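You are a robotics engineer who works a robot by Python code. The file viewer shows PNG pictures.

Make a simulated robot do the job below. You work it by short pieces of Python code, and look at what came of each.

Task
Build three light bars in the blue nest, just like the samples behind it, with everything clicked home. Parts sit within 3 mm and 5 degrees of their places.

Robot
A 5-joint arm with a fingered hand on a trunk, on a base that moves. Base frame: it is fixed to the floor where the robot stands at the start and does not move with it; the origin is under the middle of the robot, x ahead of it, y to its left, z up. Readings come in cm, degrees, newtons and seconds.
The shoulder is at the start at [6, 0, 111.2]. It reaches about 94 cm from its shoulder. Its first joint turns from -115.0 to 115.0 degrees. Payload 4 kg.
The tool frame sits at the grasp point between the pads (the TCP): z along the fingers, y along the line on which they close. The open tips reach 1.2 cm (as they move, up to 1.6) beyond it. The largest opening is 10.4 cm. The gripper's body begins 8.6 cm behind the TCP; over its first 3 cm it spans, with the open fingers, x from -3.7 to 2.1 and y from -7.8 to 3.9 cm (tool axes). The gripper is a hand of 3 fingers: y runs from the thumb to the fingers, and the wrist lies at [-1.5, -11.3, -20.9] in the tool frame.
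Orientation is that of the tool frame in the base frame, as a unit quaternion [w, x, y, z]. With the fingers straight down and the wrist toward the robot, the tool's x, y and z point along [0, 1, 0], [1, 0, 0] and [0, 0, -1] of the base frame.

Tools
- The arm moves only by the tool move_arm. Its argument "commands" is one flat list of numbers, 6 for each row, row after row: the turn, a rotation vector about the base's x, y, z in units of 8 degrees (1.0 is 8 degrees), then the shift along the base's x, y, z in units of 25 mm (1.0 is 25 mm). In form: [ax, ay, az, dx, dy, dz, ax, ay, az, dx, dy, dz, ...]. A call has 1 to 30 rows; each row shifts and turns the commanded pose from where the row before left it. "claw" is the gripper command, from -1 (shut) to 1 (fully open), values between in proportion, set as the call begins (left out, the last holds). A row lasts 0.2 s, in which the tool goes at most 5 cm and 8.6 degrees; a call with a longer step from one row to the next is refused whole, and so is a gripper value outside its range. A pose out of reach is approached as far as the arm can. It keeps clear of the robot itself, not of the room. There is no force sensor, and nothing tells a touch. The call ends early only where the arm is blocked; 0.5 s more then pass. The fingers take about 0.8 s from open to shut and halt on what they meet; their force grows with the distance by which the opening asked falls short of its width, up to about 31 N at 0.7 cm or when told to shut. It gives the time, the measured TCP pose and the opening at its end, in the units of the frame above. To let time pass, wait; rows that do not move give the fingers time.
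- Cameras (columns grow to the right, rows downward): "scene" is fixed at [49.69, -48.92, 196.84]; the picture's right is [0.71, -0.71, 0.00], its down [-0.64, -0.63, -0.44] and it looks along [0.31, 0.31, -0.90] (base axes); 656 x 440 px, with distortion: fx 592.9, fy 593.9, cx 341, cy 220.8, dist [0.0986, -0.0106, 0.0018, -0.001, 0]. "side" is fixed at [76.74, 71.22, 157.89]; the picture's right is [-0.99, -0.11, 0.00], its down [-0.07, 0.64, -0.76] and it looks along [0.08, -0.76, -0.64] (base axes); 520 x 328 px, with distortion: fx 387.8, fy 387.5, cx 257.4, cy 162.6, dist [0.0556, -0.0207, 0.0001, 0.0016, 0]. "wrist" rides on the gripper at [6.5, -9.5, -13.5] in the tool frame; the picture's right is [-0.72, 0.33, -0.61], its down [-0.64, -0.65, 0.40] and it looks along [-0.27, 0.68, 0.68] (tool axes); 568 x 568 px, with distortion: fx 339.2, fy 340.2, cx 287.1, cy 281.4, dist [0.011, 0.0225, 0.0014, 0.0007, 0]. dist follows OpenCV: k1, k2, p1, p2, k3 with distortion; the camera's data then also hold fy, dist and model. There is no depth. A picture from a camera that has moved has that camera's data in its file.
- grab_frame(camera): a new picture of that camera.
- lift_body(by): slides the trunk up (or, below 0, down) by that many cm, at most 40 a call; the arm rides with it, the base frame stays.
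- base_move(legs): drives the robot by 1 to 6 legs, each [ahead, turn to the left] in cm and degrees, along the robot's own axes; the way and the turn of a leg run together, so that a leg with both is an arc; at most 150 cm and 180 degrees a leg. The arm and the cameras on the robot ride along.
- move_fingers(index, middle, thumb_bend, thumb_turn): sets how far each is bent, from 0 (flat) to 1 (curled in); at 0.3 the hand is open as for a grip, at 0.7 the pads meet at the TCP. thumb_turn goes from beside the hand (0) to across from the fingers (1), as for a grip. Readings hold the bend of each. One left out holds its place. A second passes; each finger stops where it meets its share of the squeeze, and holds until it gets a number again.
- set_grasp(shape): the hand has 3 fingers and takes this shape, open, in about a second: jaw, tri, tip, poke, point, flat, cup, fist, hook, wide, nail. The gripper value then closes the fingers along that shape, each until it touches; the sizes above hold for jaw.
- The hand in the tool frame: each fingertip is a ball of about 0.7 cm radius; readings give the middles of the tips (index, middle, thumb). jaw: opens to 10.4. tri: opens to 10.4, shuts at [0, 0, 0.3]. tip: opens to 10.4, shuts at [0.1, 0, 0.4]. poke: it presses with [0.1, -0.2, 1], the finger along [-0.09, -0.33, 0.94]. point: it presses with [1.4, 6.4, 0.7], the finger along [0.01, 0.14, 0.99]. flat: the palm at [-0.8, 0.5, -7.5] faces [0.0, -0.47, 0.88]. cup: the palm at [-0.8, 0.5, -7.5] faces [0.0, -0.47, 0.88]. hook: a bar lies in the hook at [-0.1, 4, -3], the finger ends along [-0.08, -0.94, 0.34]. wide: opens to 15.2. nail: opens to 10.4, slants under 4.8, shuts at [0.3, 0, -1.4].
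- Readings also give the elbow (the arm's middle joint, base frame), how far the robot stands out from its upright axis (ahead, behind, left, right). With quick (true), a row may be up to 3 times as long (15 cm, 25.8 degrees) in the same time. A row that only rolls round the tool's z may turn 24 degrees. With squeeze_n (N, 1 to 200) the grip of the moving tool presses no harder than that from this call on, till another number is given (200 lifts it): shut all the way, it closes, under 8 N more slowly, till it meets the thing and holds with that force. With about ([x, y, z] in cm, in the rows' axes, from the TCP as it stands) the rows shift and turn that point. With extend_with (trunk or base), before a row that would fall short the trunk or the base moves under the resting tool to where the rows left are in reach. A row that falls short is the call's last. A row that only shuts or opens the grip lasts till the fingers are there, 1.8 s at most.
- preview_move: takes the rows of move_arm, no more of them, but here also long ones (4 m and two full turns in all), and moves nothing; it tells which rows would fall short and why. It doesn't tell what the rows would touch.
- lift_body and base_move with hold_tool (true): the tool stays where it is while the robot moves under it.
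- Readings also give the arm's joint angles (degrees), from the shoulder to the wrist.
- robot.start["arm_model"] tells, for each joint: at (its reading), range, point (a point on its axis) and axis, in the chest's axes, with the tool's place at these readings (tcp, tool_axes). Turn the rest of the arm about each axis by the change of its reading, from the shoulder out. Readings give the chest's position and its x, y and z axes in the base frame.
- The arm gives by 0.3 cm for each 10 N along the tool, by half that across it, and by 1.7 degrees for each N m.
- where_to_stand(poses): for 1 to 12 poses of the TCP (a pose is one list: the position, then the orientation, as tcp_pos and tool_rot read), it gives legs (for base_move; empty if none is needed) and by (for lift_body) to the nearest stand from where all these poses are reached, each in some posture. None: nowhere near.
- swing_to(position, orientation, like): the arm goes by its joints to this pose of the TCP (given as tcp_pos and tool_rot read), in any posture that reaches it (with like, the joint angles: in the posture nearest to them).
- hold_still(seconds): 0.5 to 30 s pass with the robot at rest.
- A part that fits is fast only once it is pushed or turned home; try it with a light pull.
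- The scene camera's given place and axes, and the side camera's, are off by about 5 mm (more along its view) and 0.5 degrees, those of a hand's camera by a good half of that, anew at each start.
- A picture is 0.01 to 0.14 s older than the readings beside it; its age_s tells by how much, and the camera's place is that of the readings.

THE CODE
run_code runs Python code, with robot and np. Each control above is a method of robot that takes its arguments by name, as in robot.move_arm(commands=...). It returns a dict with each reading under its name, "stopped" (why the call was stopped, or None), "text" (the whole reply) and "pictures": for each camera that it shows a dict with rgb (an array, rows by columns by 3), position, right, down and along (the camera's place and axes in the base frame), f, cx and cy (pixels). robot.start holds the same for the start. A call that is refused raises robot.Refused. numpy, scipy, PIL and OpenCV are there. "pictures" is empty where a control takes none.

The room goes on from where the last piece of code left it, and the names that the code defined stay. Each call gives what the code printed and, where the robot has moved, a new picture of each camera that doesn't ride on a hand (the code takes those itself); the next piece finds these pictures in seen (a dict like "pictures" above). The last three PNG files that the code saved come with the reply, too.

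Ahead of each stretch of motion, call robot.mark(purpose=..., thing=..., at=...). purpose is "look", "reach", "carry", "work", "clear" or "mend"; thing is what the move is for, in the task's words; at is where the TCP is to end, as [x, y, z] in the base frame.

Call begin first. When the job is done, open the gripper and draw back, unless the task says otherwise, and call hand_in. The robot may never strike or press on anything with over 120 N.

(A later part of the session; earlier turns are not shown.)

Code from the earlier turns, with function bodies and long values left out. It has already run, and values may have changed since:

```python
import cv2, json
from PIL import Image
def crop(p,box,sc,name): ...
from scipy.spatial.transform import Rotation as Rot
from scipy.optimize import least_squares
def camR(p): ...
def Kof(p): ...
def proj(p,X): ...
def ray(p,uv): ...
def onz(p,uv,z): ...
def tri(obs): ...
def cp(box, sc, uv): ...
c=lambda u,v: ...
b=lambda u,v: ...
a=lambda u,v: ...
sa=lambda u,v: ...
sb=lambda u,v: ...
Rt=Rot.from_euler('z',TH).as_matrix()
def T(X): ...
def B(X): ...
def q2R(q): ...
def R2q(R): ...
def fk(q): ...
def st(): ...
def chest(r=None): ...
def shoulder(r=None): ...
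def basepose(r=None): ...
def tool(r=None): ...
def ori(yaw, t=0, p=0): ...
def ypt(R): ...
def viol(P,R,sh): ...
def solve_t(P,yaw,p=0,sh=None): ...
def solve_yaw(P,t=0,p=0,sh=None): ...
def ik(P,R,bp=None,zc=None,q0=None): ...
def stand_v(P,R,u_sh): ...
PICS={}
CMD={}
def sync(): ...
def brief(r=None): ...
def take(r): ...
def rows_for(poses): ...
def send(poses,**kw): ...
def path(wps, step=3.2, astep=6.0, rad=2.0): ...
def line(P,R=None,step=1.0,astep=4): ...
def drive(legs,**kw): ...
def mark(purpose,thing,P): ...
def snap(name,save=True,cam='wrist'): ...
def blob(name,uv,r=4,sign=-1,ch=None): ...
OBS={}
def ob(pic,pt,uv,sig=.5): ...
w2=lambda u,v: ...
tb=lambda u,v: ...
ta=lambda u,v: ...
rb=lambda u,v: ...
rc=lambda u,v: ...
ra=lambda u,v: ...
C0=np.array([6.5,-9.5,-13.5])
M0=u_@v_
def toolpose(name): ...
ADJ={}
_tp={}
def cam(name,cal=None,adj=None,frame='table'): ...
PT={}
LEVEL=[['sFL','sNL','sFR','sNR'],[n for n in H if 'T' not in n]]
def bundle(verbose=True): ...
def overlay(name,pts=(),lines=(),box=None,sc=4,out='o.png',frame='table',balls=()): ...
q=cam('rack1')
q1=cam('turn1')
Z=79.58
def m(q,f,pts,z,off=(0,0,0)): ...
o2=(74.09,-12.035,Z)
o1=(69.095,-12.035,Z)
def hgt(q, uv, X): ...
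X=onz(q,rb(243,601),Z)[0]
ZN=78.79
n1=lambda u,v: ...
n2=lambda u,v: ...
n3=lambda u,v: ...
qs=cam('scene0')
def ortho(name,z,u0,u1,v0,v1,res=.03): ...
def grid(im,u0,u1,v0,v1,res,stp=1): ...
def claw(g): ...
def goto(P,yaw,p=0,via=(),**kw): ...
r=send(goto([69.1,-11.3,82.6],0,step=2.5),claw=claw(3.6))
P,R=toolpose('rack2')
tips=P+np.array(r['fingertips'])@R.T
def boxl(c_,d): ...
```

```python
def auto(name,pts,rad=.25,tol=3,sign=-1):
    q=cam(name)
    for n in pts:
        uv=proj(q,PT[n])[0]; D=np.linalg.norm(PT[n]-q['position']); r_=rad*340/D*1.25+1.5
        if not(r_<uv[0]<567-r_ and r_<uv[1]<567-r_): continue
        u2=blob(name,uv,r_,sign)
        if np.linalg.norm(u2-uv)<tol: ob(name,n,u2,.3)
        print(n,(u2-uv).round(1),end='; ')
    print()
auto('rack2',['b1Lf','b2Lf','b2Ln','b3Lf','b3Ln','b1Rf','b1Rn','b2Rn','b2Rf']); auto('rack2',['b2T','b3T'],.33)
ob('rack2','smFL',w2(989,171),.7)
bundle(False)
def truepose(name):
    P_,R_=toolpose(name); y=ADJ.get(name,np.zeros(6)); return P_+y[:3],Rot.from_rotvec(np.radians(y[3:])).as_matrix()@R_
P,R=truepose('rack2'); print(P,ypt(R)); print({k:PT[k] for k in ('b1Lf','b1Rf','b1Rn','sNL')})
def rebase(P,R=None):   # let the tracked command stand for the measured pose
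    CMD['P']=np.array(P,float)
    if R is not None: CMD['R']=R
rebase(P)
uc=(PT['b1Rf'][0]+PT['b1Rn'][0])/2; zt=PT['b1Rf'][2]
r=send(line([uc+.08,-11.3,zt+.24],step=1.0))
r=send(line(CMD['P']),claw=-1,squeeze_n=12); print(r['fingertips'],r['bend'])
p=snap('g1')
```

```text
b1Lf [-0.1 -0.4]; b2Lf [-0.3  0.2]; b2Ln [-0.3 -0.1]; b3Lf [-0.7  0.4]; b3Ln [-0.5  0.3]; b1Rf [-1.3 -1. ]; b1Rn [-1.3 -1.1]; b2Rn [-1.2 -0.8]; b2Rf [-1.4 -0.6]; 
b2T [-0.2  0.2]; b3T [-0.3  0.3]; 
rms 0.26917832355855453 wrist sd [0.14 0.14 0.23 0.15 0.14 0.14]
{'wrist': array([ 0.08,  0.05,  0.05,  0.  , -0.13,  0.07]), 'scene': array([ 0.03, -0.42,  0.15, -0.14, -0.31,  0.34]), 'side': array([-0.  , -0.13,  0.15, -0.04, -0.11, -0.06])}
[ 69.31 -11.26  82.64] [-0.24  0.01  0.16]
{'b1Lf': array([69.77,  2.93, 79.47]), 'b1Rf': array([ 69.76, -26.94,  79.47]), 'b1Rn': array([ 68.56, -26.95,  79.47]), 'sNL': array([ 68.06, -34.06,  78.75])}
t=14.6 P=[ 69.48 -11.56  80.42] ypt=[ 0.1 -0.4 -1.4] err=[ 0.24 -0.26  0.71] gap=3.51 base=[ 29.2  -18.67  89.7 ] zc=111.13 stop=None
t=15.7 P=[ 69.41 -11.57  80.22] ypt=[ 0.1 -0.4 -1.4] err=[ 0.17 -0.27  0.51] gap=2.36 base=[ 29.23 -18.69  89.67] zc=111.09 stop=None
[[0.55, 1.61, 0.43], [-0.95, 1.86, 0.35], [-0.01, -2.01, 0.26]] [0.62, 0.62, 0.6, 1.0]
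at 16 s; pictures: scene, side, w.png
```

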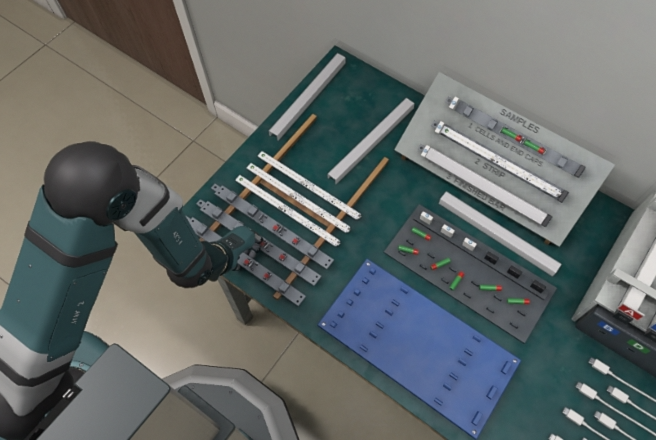

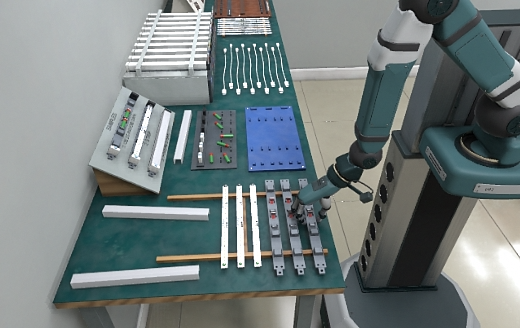

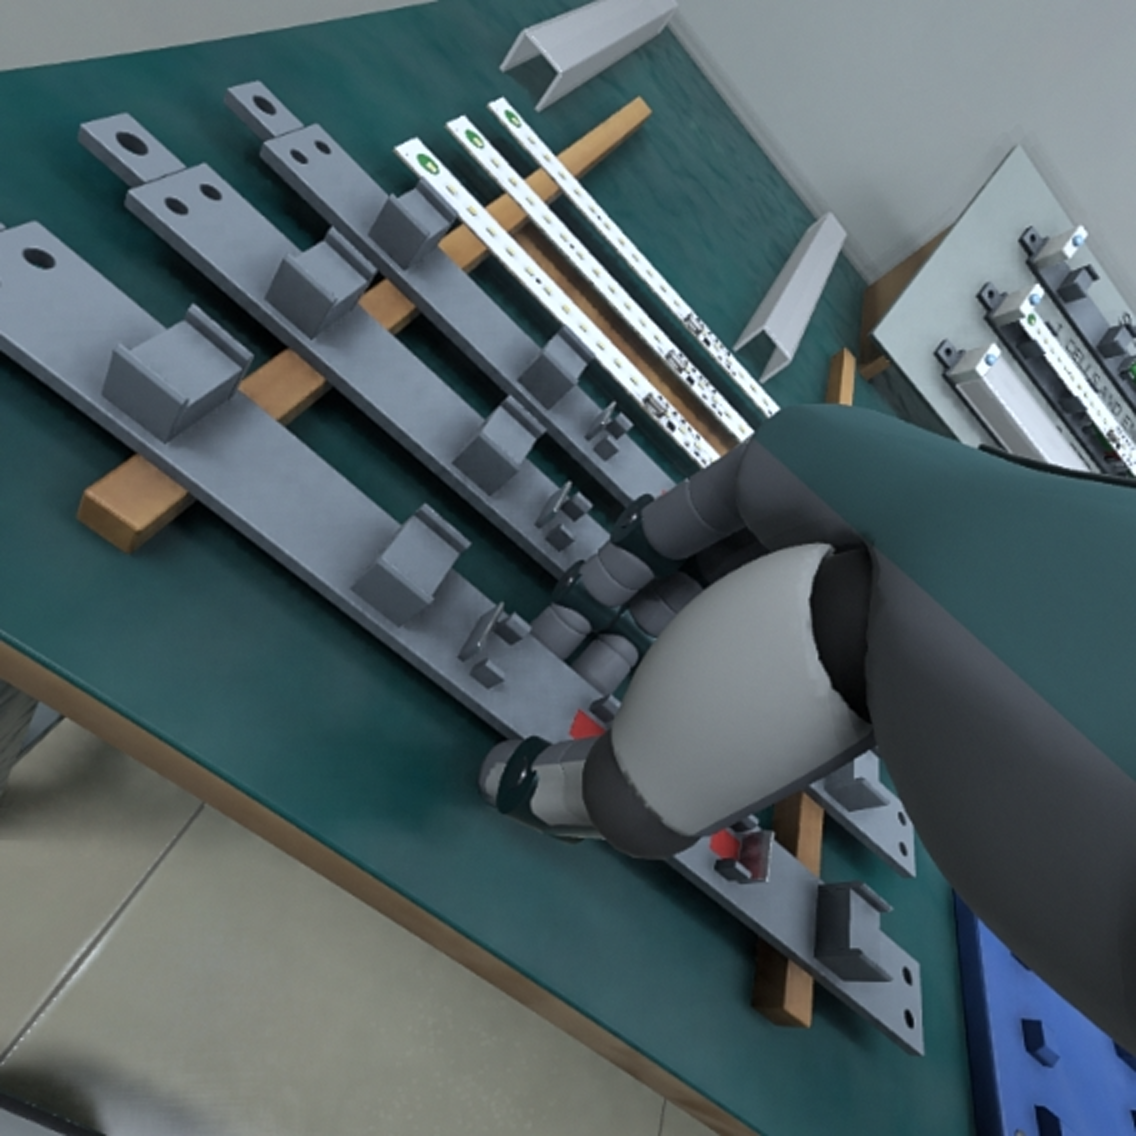

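```python
print(st()['joint angles'])
auto('g1',['b3Lf','b3Ln'],tol=5); auto('g1',['b3T'],.33,tol=5); auto('g1',['b1Lf','b2Lf','b2Ln','b1Rf','b1Rn','b2Rn','b2Rf'],tol=0)
P,R=toolpose('g1'); print(P,ypt(R)); tips=P+np.array(st()['fingertips'])@R.T; print(tips)
overlay('g1',balls=[(t_,.7) for t_ in tips],lines=boxl([69.16,-12.01,79.27],[2.6,31.2,.4])+boxl([74.15,-12.01,79.27],[2.6,31.2,.4]),box=(200,220,380,440),sc=6)
crop(seen['side'],(270,170,350,240),14,'a.png'); crop(seen['scene'],(200,210,300,300),12,'b.png')
```

```text
[90.2, 36.7, 0.0, 141.3, 0.0, -36.4, -0.7]
b3Lf [ 2.4 -5.6]; b3Ln [ 2.5 -5.6]; 
b3T [ 2.4 -6. ]; 
b1Lf [ 5.5 -6.6]; b2Lf [ 3.6 -6. ]; b2Ln [ 4.1 -5.8]; b1Rf [ 4.7 -3.5]; b1Rn [ 4.8 -3.6]; b2Rn [-8.9 -1.2]; b2Rf [4.6 6.6]; 
[ 69.46 -11.58  79.94] [ 0.   -0.36 -0.96]
[[ 71.08 -11.04  79.53]
 [ 71.33 -12.54  79.63]
 [ 67.46 -11.6   79.65]]
at 16 s; pictures: o.png, a.png, b.png
```

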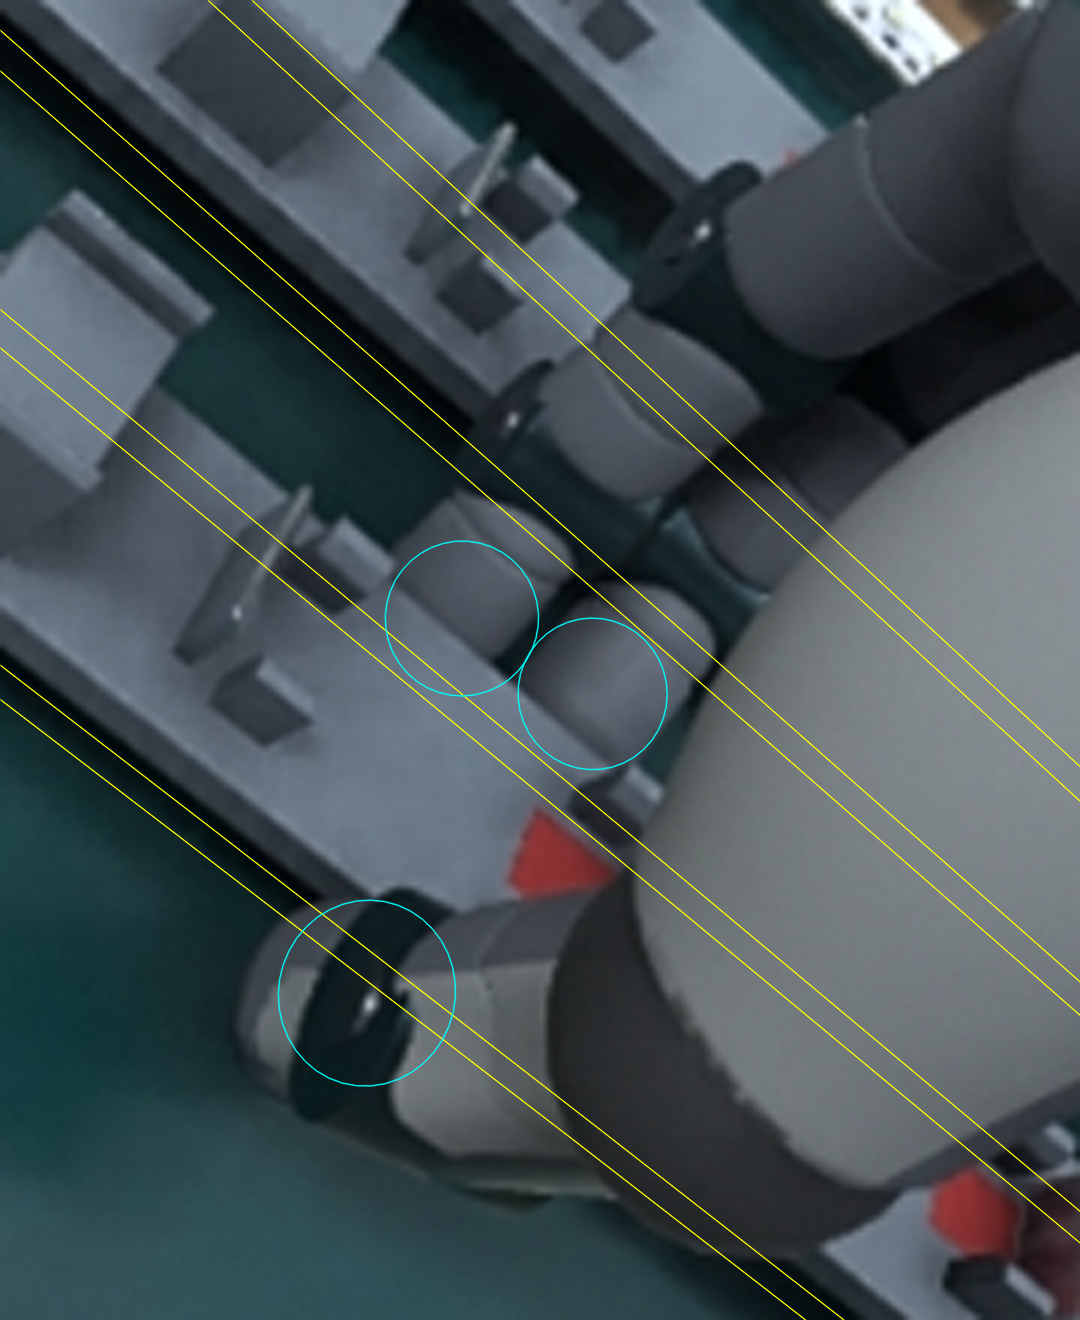

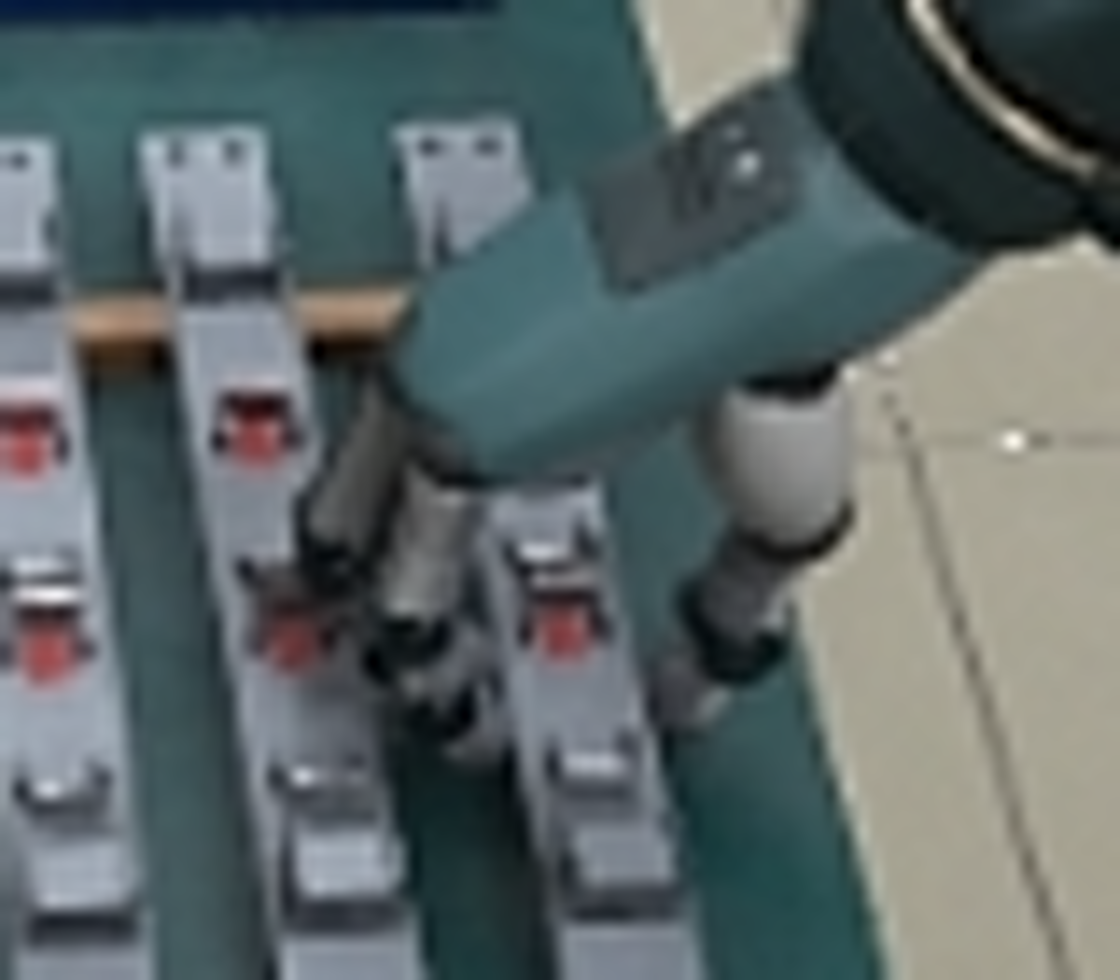

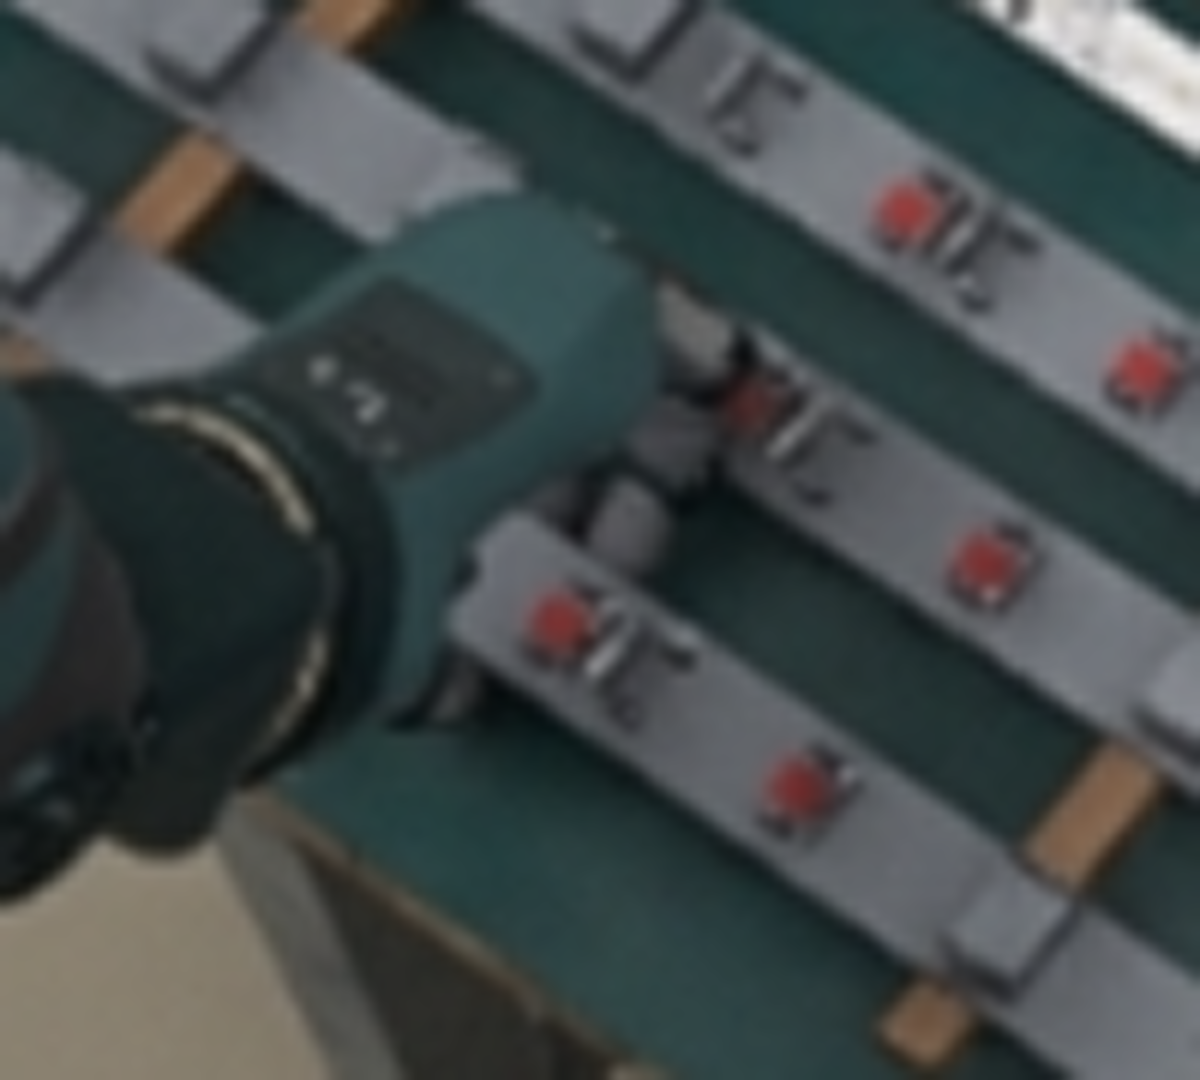

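```python
def toolpose(name):
    q=PICS[name]; P1,R1=tool(q['state']); R2=Rt.T@camR(q).T@M0
    P2=T(q['position'])-R2@C0
    if np.linalg.norm(P1-P2)>.33 or np.degrees(Rot.from_matrix(R1@R2.T).magnitude())>.6: return P2,R2
    Rm=Rot.from_matrix([R1,R2]).mean().as_matrix(); P2=T(q['position'])-Rm@C0
    return (P1+P2)/2,Rm
_tp.pop('g1')
auto('g1',['b3Lf','b3Ln'],tol=5); auto('g1',['b3T'],.33,tol=5); auto('g1',['b1Lf','b2Lf','b2Ln','b1Rf','b1Rn','b2Rn','b2Rf'],tol=0)
P,R=toolpose('g1'); print(P,ypt(R)); tips=P+np.array(st()['fingertips'])@R.T; print(tips)
q=cam('g1')
for n in ['b1Lf','b1Rf','b1Rn','b2Lf','b2Ln','b2Rf','b2Rn','b3Lf']:
    print(n,onz(q,blob('g1',proj(q,PT[n])[0],6 if 'L' in n else 4),PT[n][2])[0]-PT[n])
```

```text
b3Lf [-0.4  0.8]; b3Ln [-0.2  0.7]; 
b3T [-0.1  0.8]; 
b1Lf [4.  0.2]; b2Lf [1.2 0.5]; b2Ln [1.8 0.8]; b1Rf [-1.1 -1.8]; b1Rn [-1.1 -2.1]; b2Rn [-4.7  3.5]; b2Rf [ 7.7 -6.5]; 
[ 69.39 -11.59  79.57] [-0.09 -0.27 -0.49]
[[ 71.   -11.04  79.15]
 [ 71.25 -12.54  79.24]
 [ 67.38 -11.6   79.3 ]]
b1Lf [ 0.1  -0.03  0.  ]
b1Rf [0.05 0.11 0.  ]
b1Rn [0.05 0.09 0.  ]
b2Lf [ 0.03 -0.04  0.  ]
b2Ln [ 0.04 -0.06  0.  ]
b2Rf [0.49 0.12 0.  ]
b2Rn [-0.51  0.43  0.  ]
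b3Lf [-0.09 -0.03  0.  ]
at 16 s; pictures: none, as the robot has not moved
```

```python
mark('carry','light bar base',[82,-51.5,80])
r=send(goto([82,-11.3,84.5],0,via=[([69.24,-11.3,84.5],ypt(CMD['R'])[1],0)],step=2.6,rad=2.2)); print(r['fingertips'])
p=snap('c1'); print(toolpose('c1')[0],ypt(toolpose('c1')[1]))
```

```text
t=17.9 P=[ 81.9  -11.35  84.21] ypt=[-0.1  0.   0.2] err=[-0.1  -0.05 -0.29] gap=2.24 base=[ 29.27 -18.75  89.69] zc=111.3 stop=None
[[0.61, 1.62, 0.4], [-1.04, 1.78, 0.43], [-0.05, -1.9, 0.16]]
[ 81.98 -11.44  84.24] [-0.15 -0.07  0.07]
at 18 s; pictures: scene, side, w.png
```

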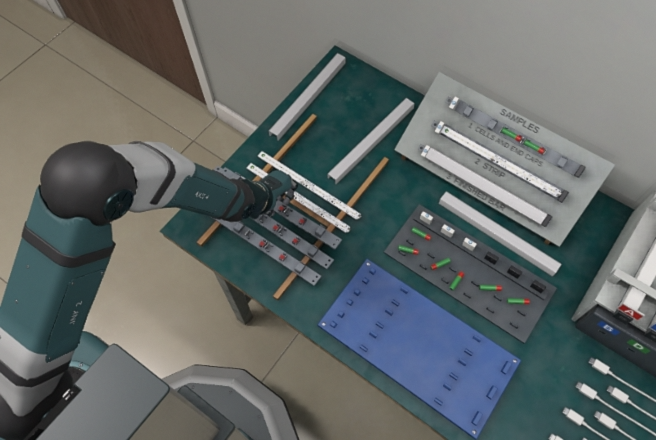

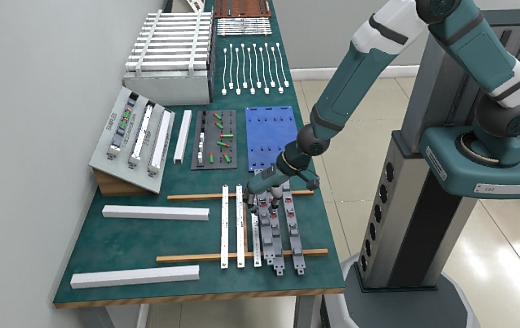

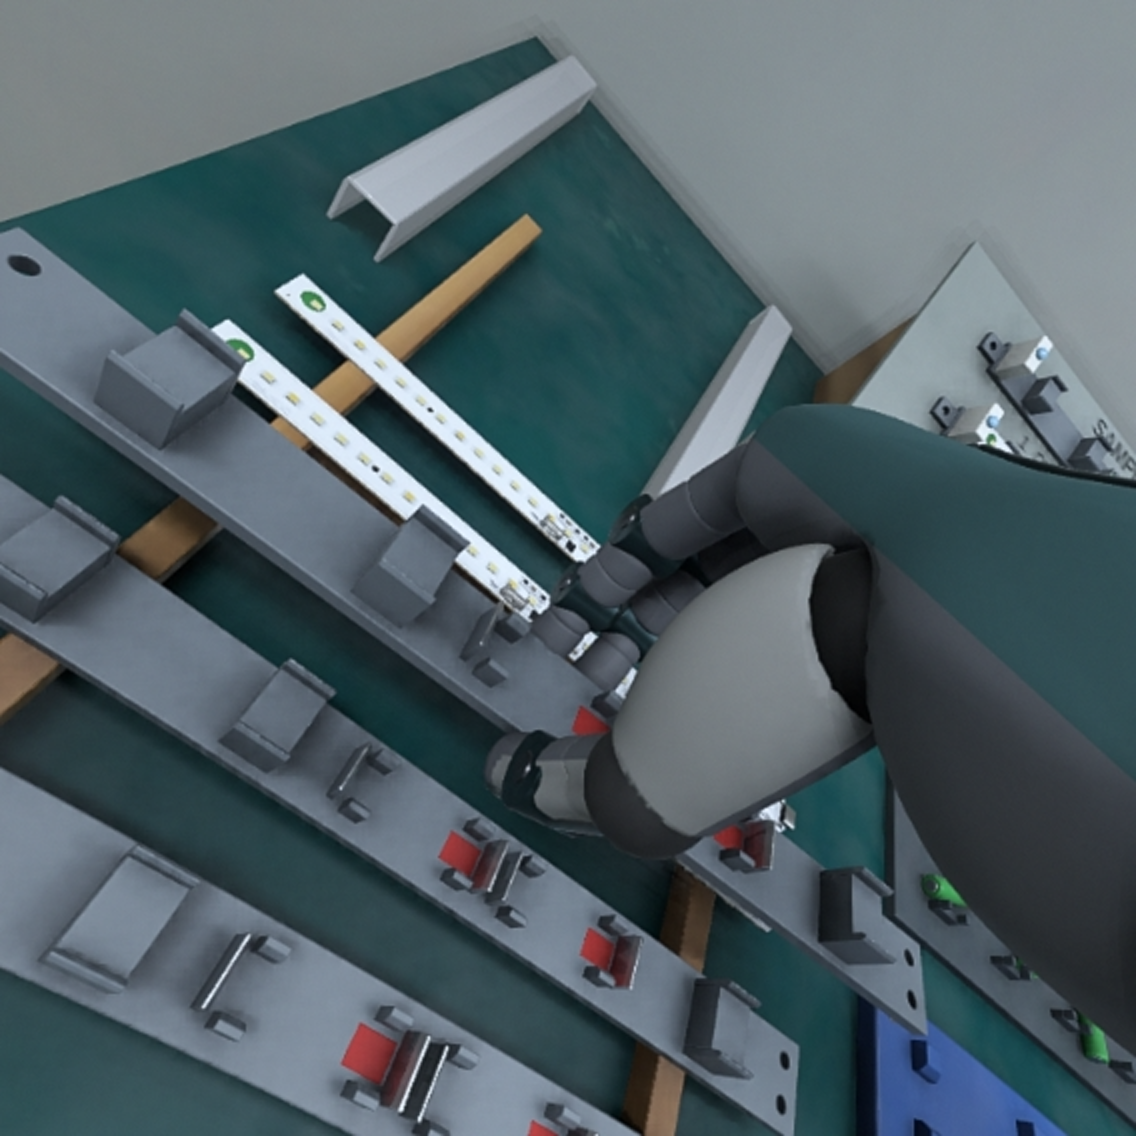

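```python
def drive_to(u,v,h=90,tol=.6):
    # one arc, or two arcs, to the stand (table frame)
    bp=basepose(); d=np.array([u,v])-bp[:2]; hr=np.radians(bp[2]); x=d@[np.cos(hr),np.sin(hr)]; y=d@[-np.sin(hr),np.cos(hr)]
    def end(legs):
        p_=np.zeros(2); a_=0
        for L,t_ in legs:
            t_=np.radians(t_); ch=L*np.sinc(t_/2/np.pi); p_=p_+ch*np.array([np.cos(a_+t_/2),np.sin(a_+t_/2)]); a_+=t_
        return p_,np.degrees(a_)
    dh=h-bp[2]; t1=np.radians(dh); e=np.array([np.cos(t1/2),np.sin(t1/2)]); along=np.array([x,y])@e; side=np.array([x,y])@[-e[1],e[0]]
    if abs(side)<tol: return [[along/np.sinc(t1/2/np.pi),dh]]
    o=least_squares(lambda z:end([[z[0],z[1]],[z[0],dh-z[1]]])[0]-[x,y],[along/2,dh/2]); L,t_=o.x
    return [[L,t_],[L,dh-t_]]
legs=drive_to(29.3,-18.75+(-52.12+12.0)+0.1); print(legs)
r=drive(legs); p=snap('c2'); print(toolpose('c2')[0],ypt(toolpose('c2')[1]))
crop(p,(0,100,260,340),5,'a.png'); crop(p,(320,380,520,568),6,'b.png')
```

```text
[[np.float64(-40.017416693136354), np.float64(0.31447614287510817)]]
t=20.5 P=[ 81.6  -51.53  84.08] ypt=[0. 0. 0.] err=[0. 0. 0.] gap=2.24 base=[ 29.14 -58.95  89.77] zc=111.11 stop=None
[ 81.66 -51.53  84.15] [-0.   -0.02 -0.05]
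at 20 s; pictures: scene, side, w.png, a.png, b.png
```

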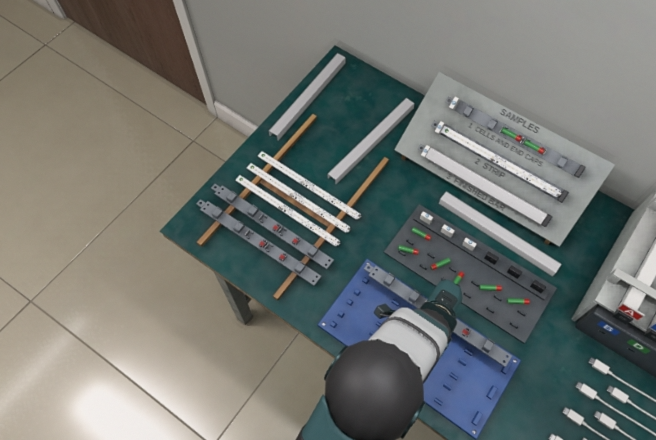

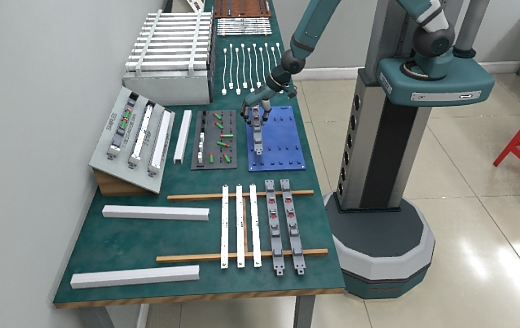

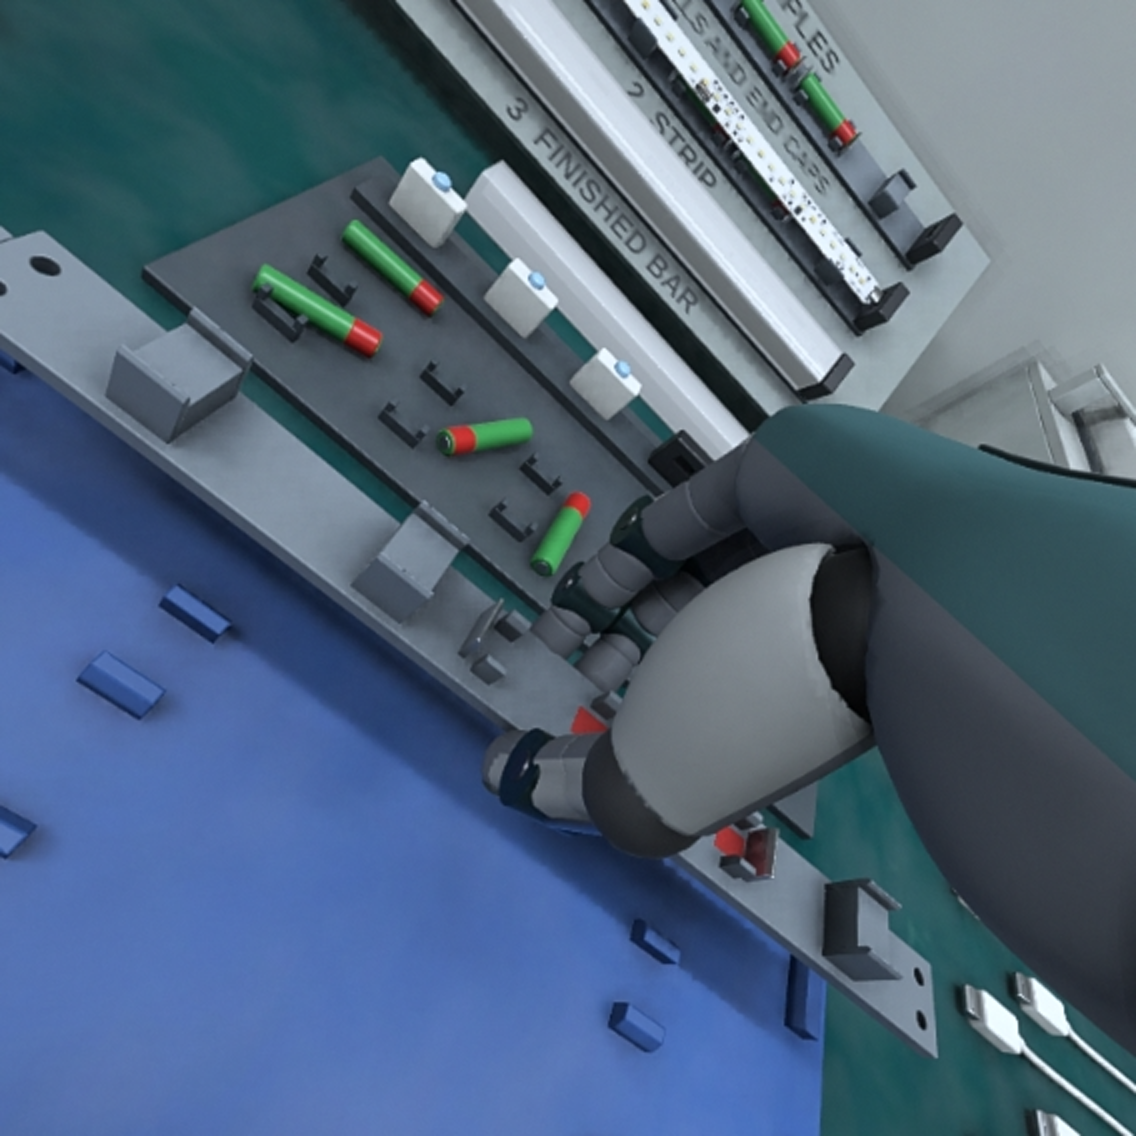

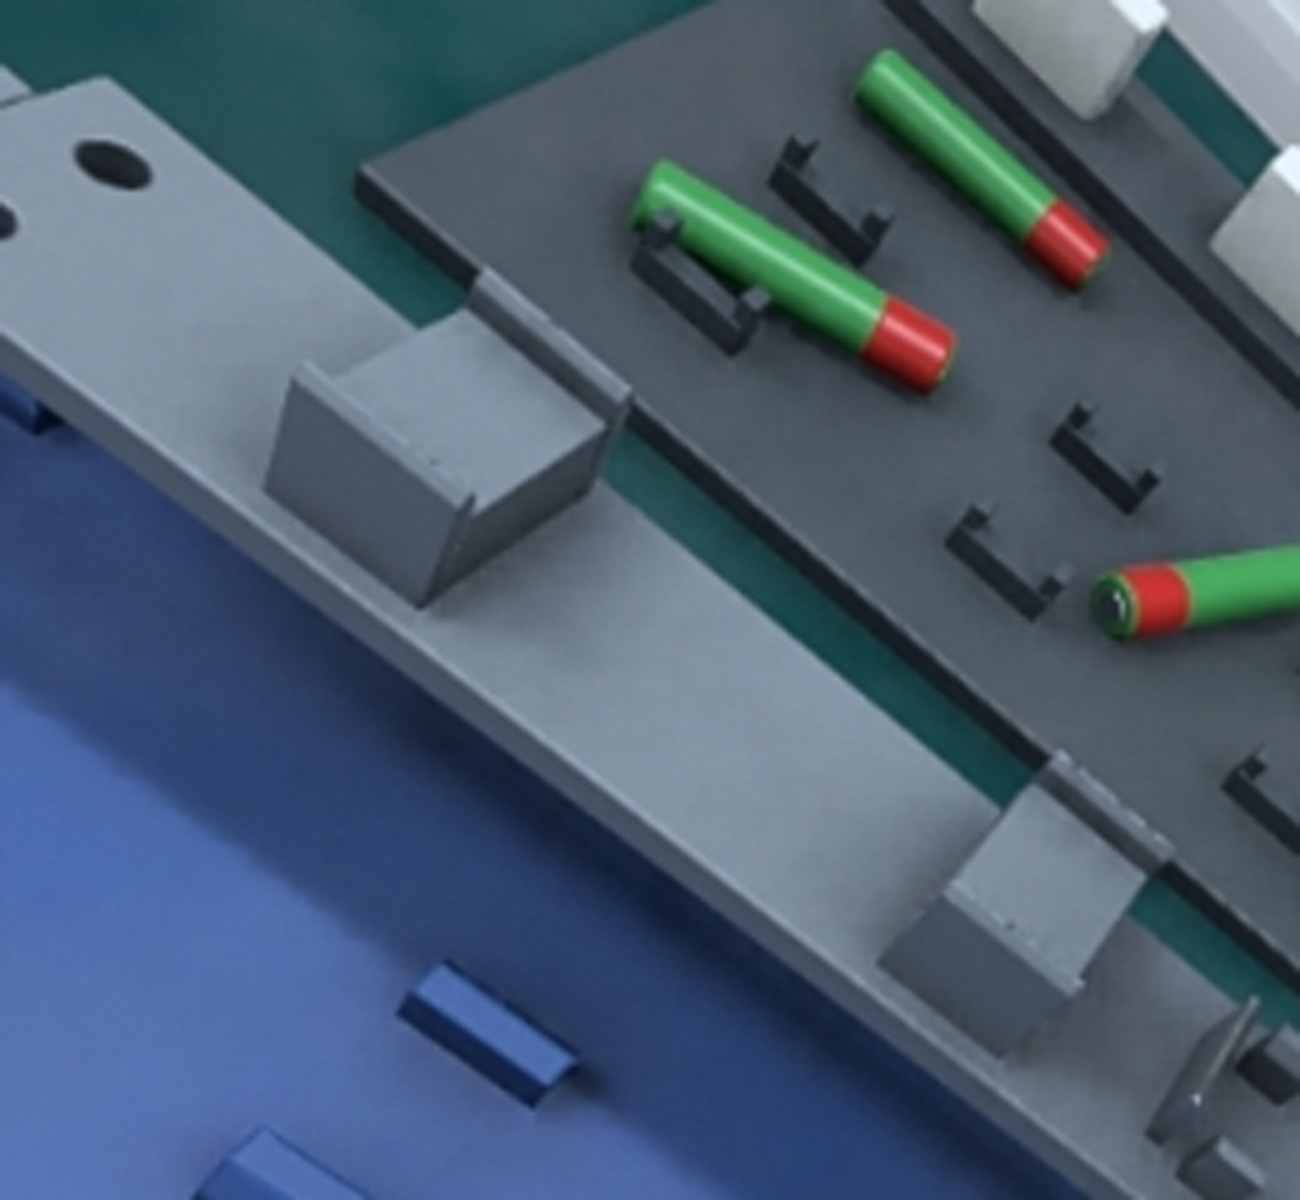

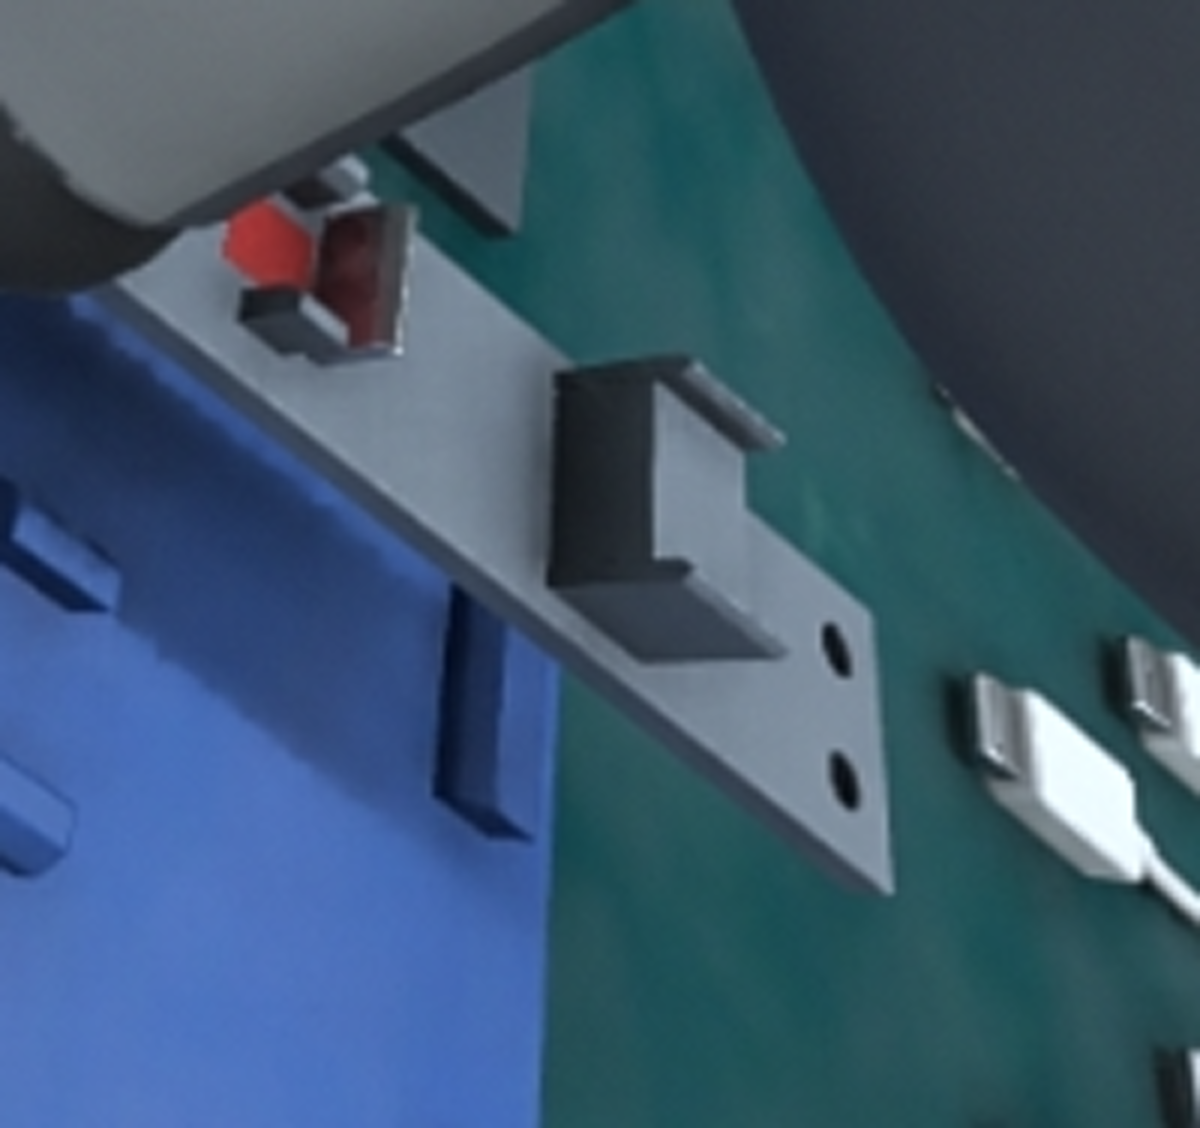

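```python
ca=lambda u,v:cp((0,100),5,(u,v)); cb=lambda u,v:cp((320,380),6,(u,v))
for n,L in {'gFn1L':[('c2',ca(397,1013)),('turn1',n1(560,432)),('rack1',n2(519,527))],'gFn1R':[('c2',ca(533,1107)),('turn1',n1(646,461))],
 'gMf1L':[('c2',w2(76,680)),('turn1',n1(574,581)),('rack1',n2(518,700))],'gMf1R':[('c2',w2(139,719)),('turn1',n1(665,600))],
 'gFn2R':[('c2',cb(75,610)),('rack1',n3(285,508))],'gMf2R':[('c2',cb(22,877)),('rack1',n3(325,742))],'stF':[('c2',cb(435,795)),('rack1',n3(522,655))],
 'trNL':[('c2',ca(362,168))],'trFL':[('c2',w2(381,156))],'w1':[('c2',w2(442,181))],'w2':[('c2',w2(536,279))],'w3':[('c2',w2(623,369))],'smFR':[('c2',w2(991,261))]}.items():
    for pic,uv in L: ob(pic,n,uv,.7)
LEVEL.append(['gFn1L','gFn1R','gMf1L','gMf1R','gFn2R','gMf2R','stF'])
bundle(False)
for n in LEVEL[2]+['trNL','trFL','w1','w2','w3','sNL','sFR']: print(n,PT[n],{k[0]:(proj(cam(k[0]),PT[n])[0]-v[0]).round(1).tolist() for k,v in OBS.items() if k[1]==n})
def pnp(name,pts,P0,R0_=np.eye(3),prior=None):
    q=cam(name); X=np.array([a_ for a_,b_ in pts],float); U=np.array([b_ for a_,b_ in pts])
    def f(x):
        r_=(proj(q,x[:3]+X@(Rot.from_rotvec(np.radians(x[3:])).as_matrix()@R0_).T)-U).ravel()
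        return r_ if prior is None else np.r_[r_,.5*(x-np.r_[P0,0,0,0])/np.array(prior)]
    o=least_squares(f,np.r_[P0,0,0,0],loss='soft_l1'); print('pnp',o.x,'rms',np.sqrt(np.mean(o.fun**2)).round(2),'max',np.abs(o.fun).max().round(1))
    return o.x[:3],Rot.from_rotvec(np.radians(o.x[3:])).as_matrix()@R0_
pts=[((.6,14.9,0),ca(114,164)),((1.3,15.6,0),ca(107,77)),((-1,12.2,0),ca(264,488)),((-1,10.8,0),ca(420,607)),((-1,12.2,1.55),ca(296,372)),((-1,10.8,1.55),ca(460,505)),((1,12.2,1.55),ca(488,267)),((1,10.8,1.55),ca(632,391)),
((-1,6.2,0),ca(877,962)),((-1,4.8,0),ca(1002,1060)),((.6,-14.9,0),cb(836,650)),((-.6,-14.9,0),cb(845,781)),((1.3,-15.6,0),cb(873,612)),((-1.3,-15.6,0),cb(892,893)),((-1,-10.3,0),cb(548,583)),((-1,-11.7,0),cb(643,663)),((-1,-11.7,1.55),cb(786,657)),((1,-11.7,1.55),cb(787,438))]
Po,Ro=pnp('c2',pts,[82,-52,84]); P,R=truepose('c2'); print(P,ypt(R))
BASEPTS=pts
```

```text
rms 0.29616576672765305 wrist sd [0.11 0.11 0.22 0.11 0.12 0.1 ]
{'wrist': array([ 0.05,  0.03,  0.01, -0.  , -0.07,  0.06]), 'scene': array([ 0.07, -0.42,  0.01, -0.14, -0.28,  0.35]), 'side': array([-0.09, -0.24,  0.07, -0.03, -0.1 , -0.05])}
gFn1L [ 80.   -42.68  78.81] {'c2': [0.0, -0.6], 'turn1': [0.3, 0.8], 'rack1': [0.3, 0.3]}
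gFn1R [ 79.97 -44.3   78.81] {'c2': [-0.0, 0.1], 'turn1': [-0.0, -0.1]}
gMf1L [ 77.5  -42.69  78.81] {'c2': [-0.0, -0.2], 'turn1': [0.2, 0.1], 'rack1': [-0.1, 0.2]}
gMf1R [ 77.5  -44.29  78.82] {'c2': [0.1, 0.2], 'turn1': [-0.7, -0.1]}
gFn2R [ 80.   -61.64  78.81] {'c2': [0.0, 0.2], 'rack1': [-0.2, -0.4]}
gMf2R [ 77.52 -61.7   78.81] {'c2': [0.1, 0.3], 'rack1': [-0.3, -0.4]}
stF [ 80.77 -67.64  78.81] {'c2': [-0.1, 0.0], 'rack1': [0.3, -0.2]}
trNL [ 88.69 -35.04  78.33] {'scene0': [-0.2, 0.3], 'side0': [-0.0, -0.1], 'turn1': [-0.0, -0.3], 'c2': [-0.0, 0.1]}
trFL [103.02 -35.04  78.36] {'scene0': [-0.3, 0.2], 'side0': [-0.1, -0.2], 'turn1': [-0.1, -0.1], 'c2': [0.1, 0.1]}
w1 [100.19 -38.47  81.38] {'scene0': [-0.2, 0.1], 'side0': [-0.1, 0.1], 'turn1': [-0.0, -0.1], 'c2': [0.1, 0.0]}
w2 [100.16 -43.83  81.38] {'scene0': [-0.2, -0.2], 'side0': [-0.0, -0.2], 'turn1': [-0.1, 0.1], 'c2': [0.2, 0.1]}
w3 [100.14 -49.25  81.38] {'scene0': [0.1, -0.2], 'side0': [-0.2, -0.1], 'turn1': [0.1, 0.2], 'c2': [-0.2, -0.2]}
sNL [ 68.02 -34.04  78.78] {'scene0': [0.1, -0.1], 'side0': [0.1, -0.3], 'turn1': [-0.2, -0.0], 'rack1': [-0.0, 0.1]}
sFR [ 84.22 -68.91  78.78] {'scene0': [-0.0, -0.0], 'side0': [-0.1, 0.0], 'rack1': [0.2, 0.1]}
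pnp [ 81.61 -51.98  84.08  -1.05   0.75  -0.41] rms 0.5 max 1.1
[ 81.66 -51.54  84.16] [-0.03 -0.03 -0.02]
at 20 s; pictures: none, as the robot has not moved
```

```python
SLOT=[70.35,76.15,81.95]; VC=-52.1; ZN=78.8
rebase(P,R)
Pn=P+np.array([SLOT[2]-Po[0],VC-Po[1],0]); Pn[2]=80.35
yaw=ypt(R)[0]+.41; Rn=ori(yaw,solve_t(Pn,yaw)); print(Pn,ypt(Rn))
r=send(line(Pn+[0,0,1.2],Rn,step=1.4)+[(Pn+[0,0,.5],Rn),(Pn,Rn)])
p=snap('c3'); print(toolpose('c3')[0],ypt(toolpose('c3')[1]))
crop(p,(0,100,260,340),5,'a.png'); crop(p,(320,380,520,568),6,'b.png')
```

```text
[ 82.   -51.66  80.35] [ 0.38 -0.43  0.  ]
t=21.7 P=[ 81.98 -51.67  80.39] ypt=[ 0.4 -0.6 -0.2] err=[-0.02 -0.01  0.04] gap=2.24 base=[ 29.14 -58.97  89.77] zc=111.11 stop=None
[ 82.04 -51.65  80.32] [ 0.46 -0.55 -0.21]
at 22 s; pictures: scene, side, w.png, a.png, b.png
```

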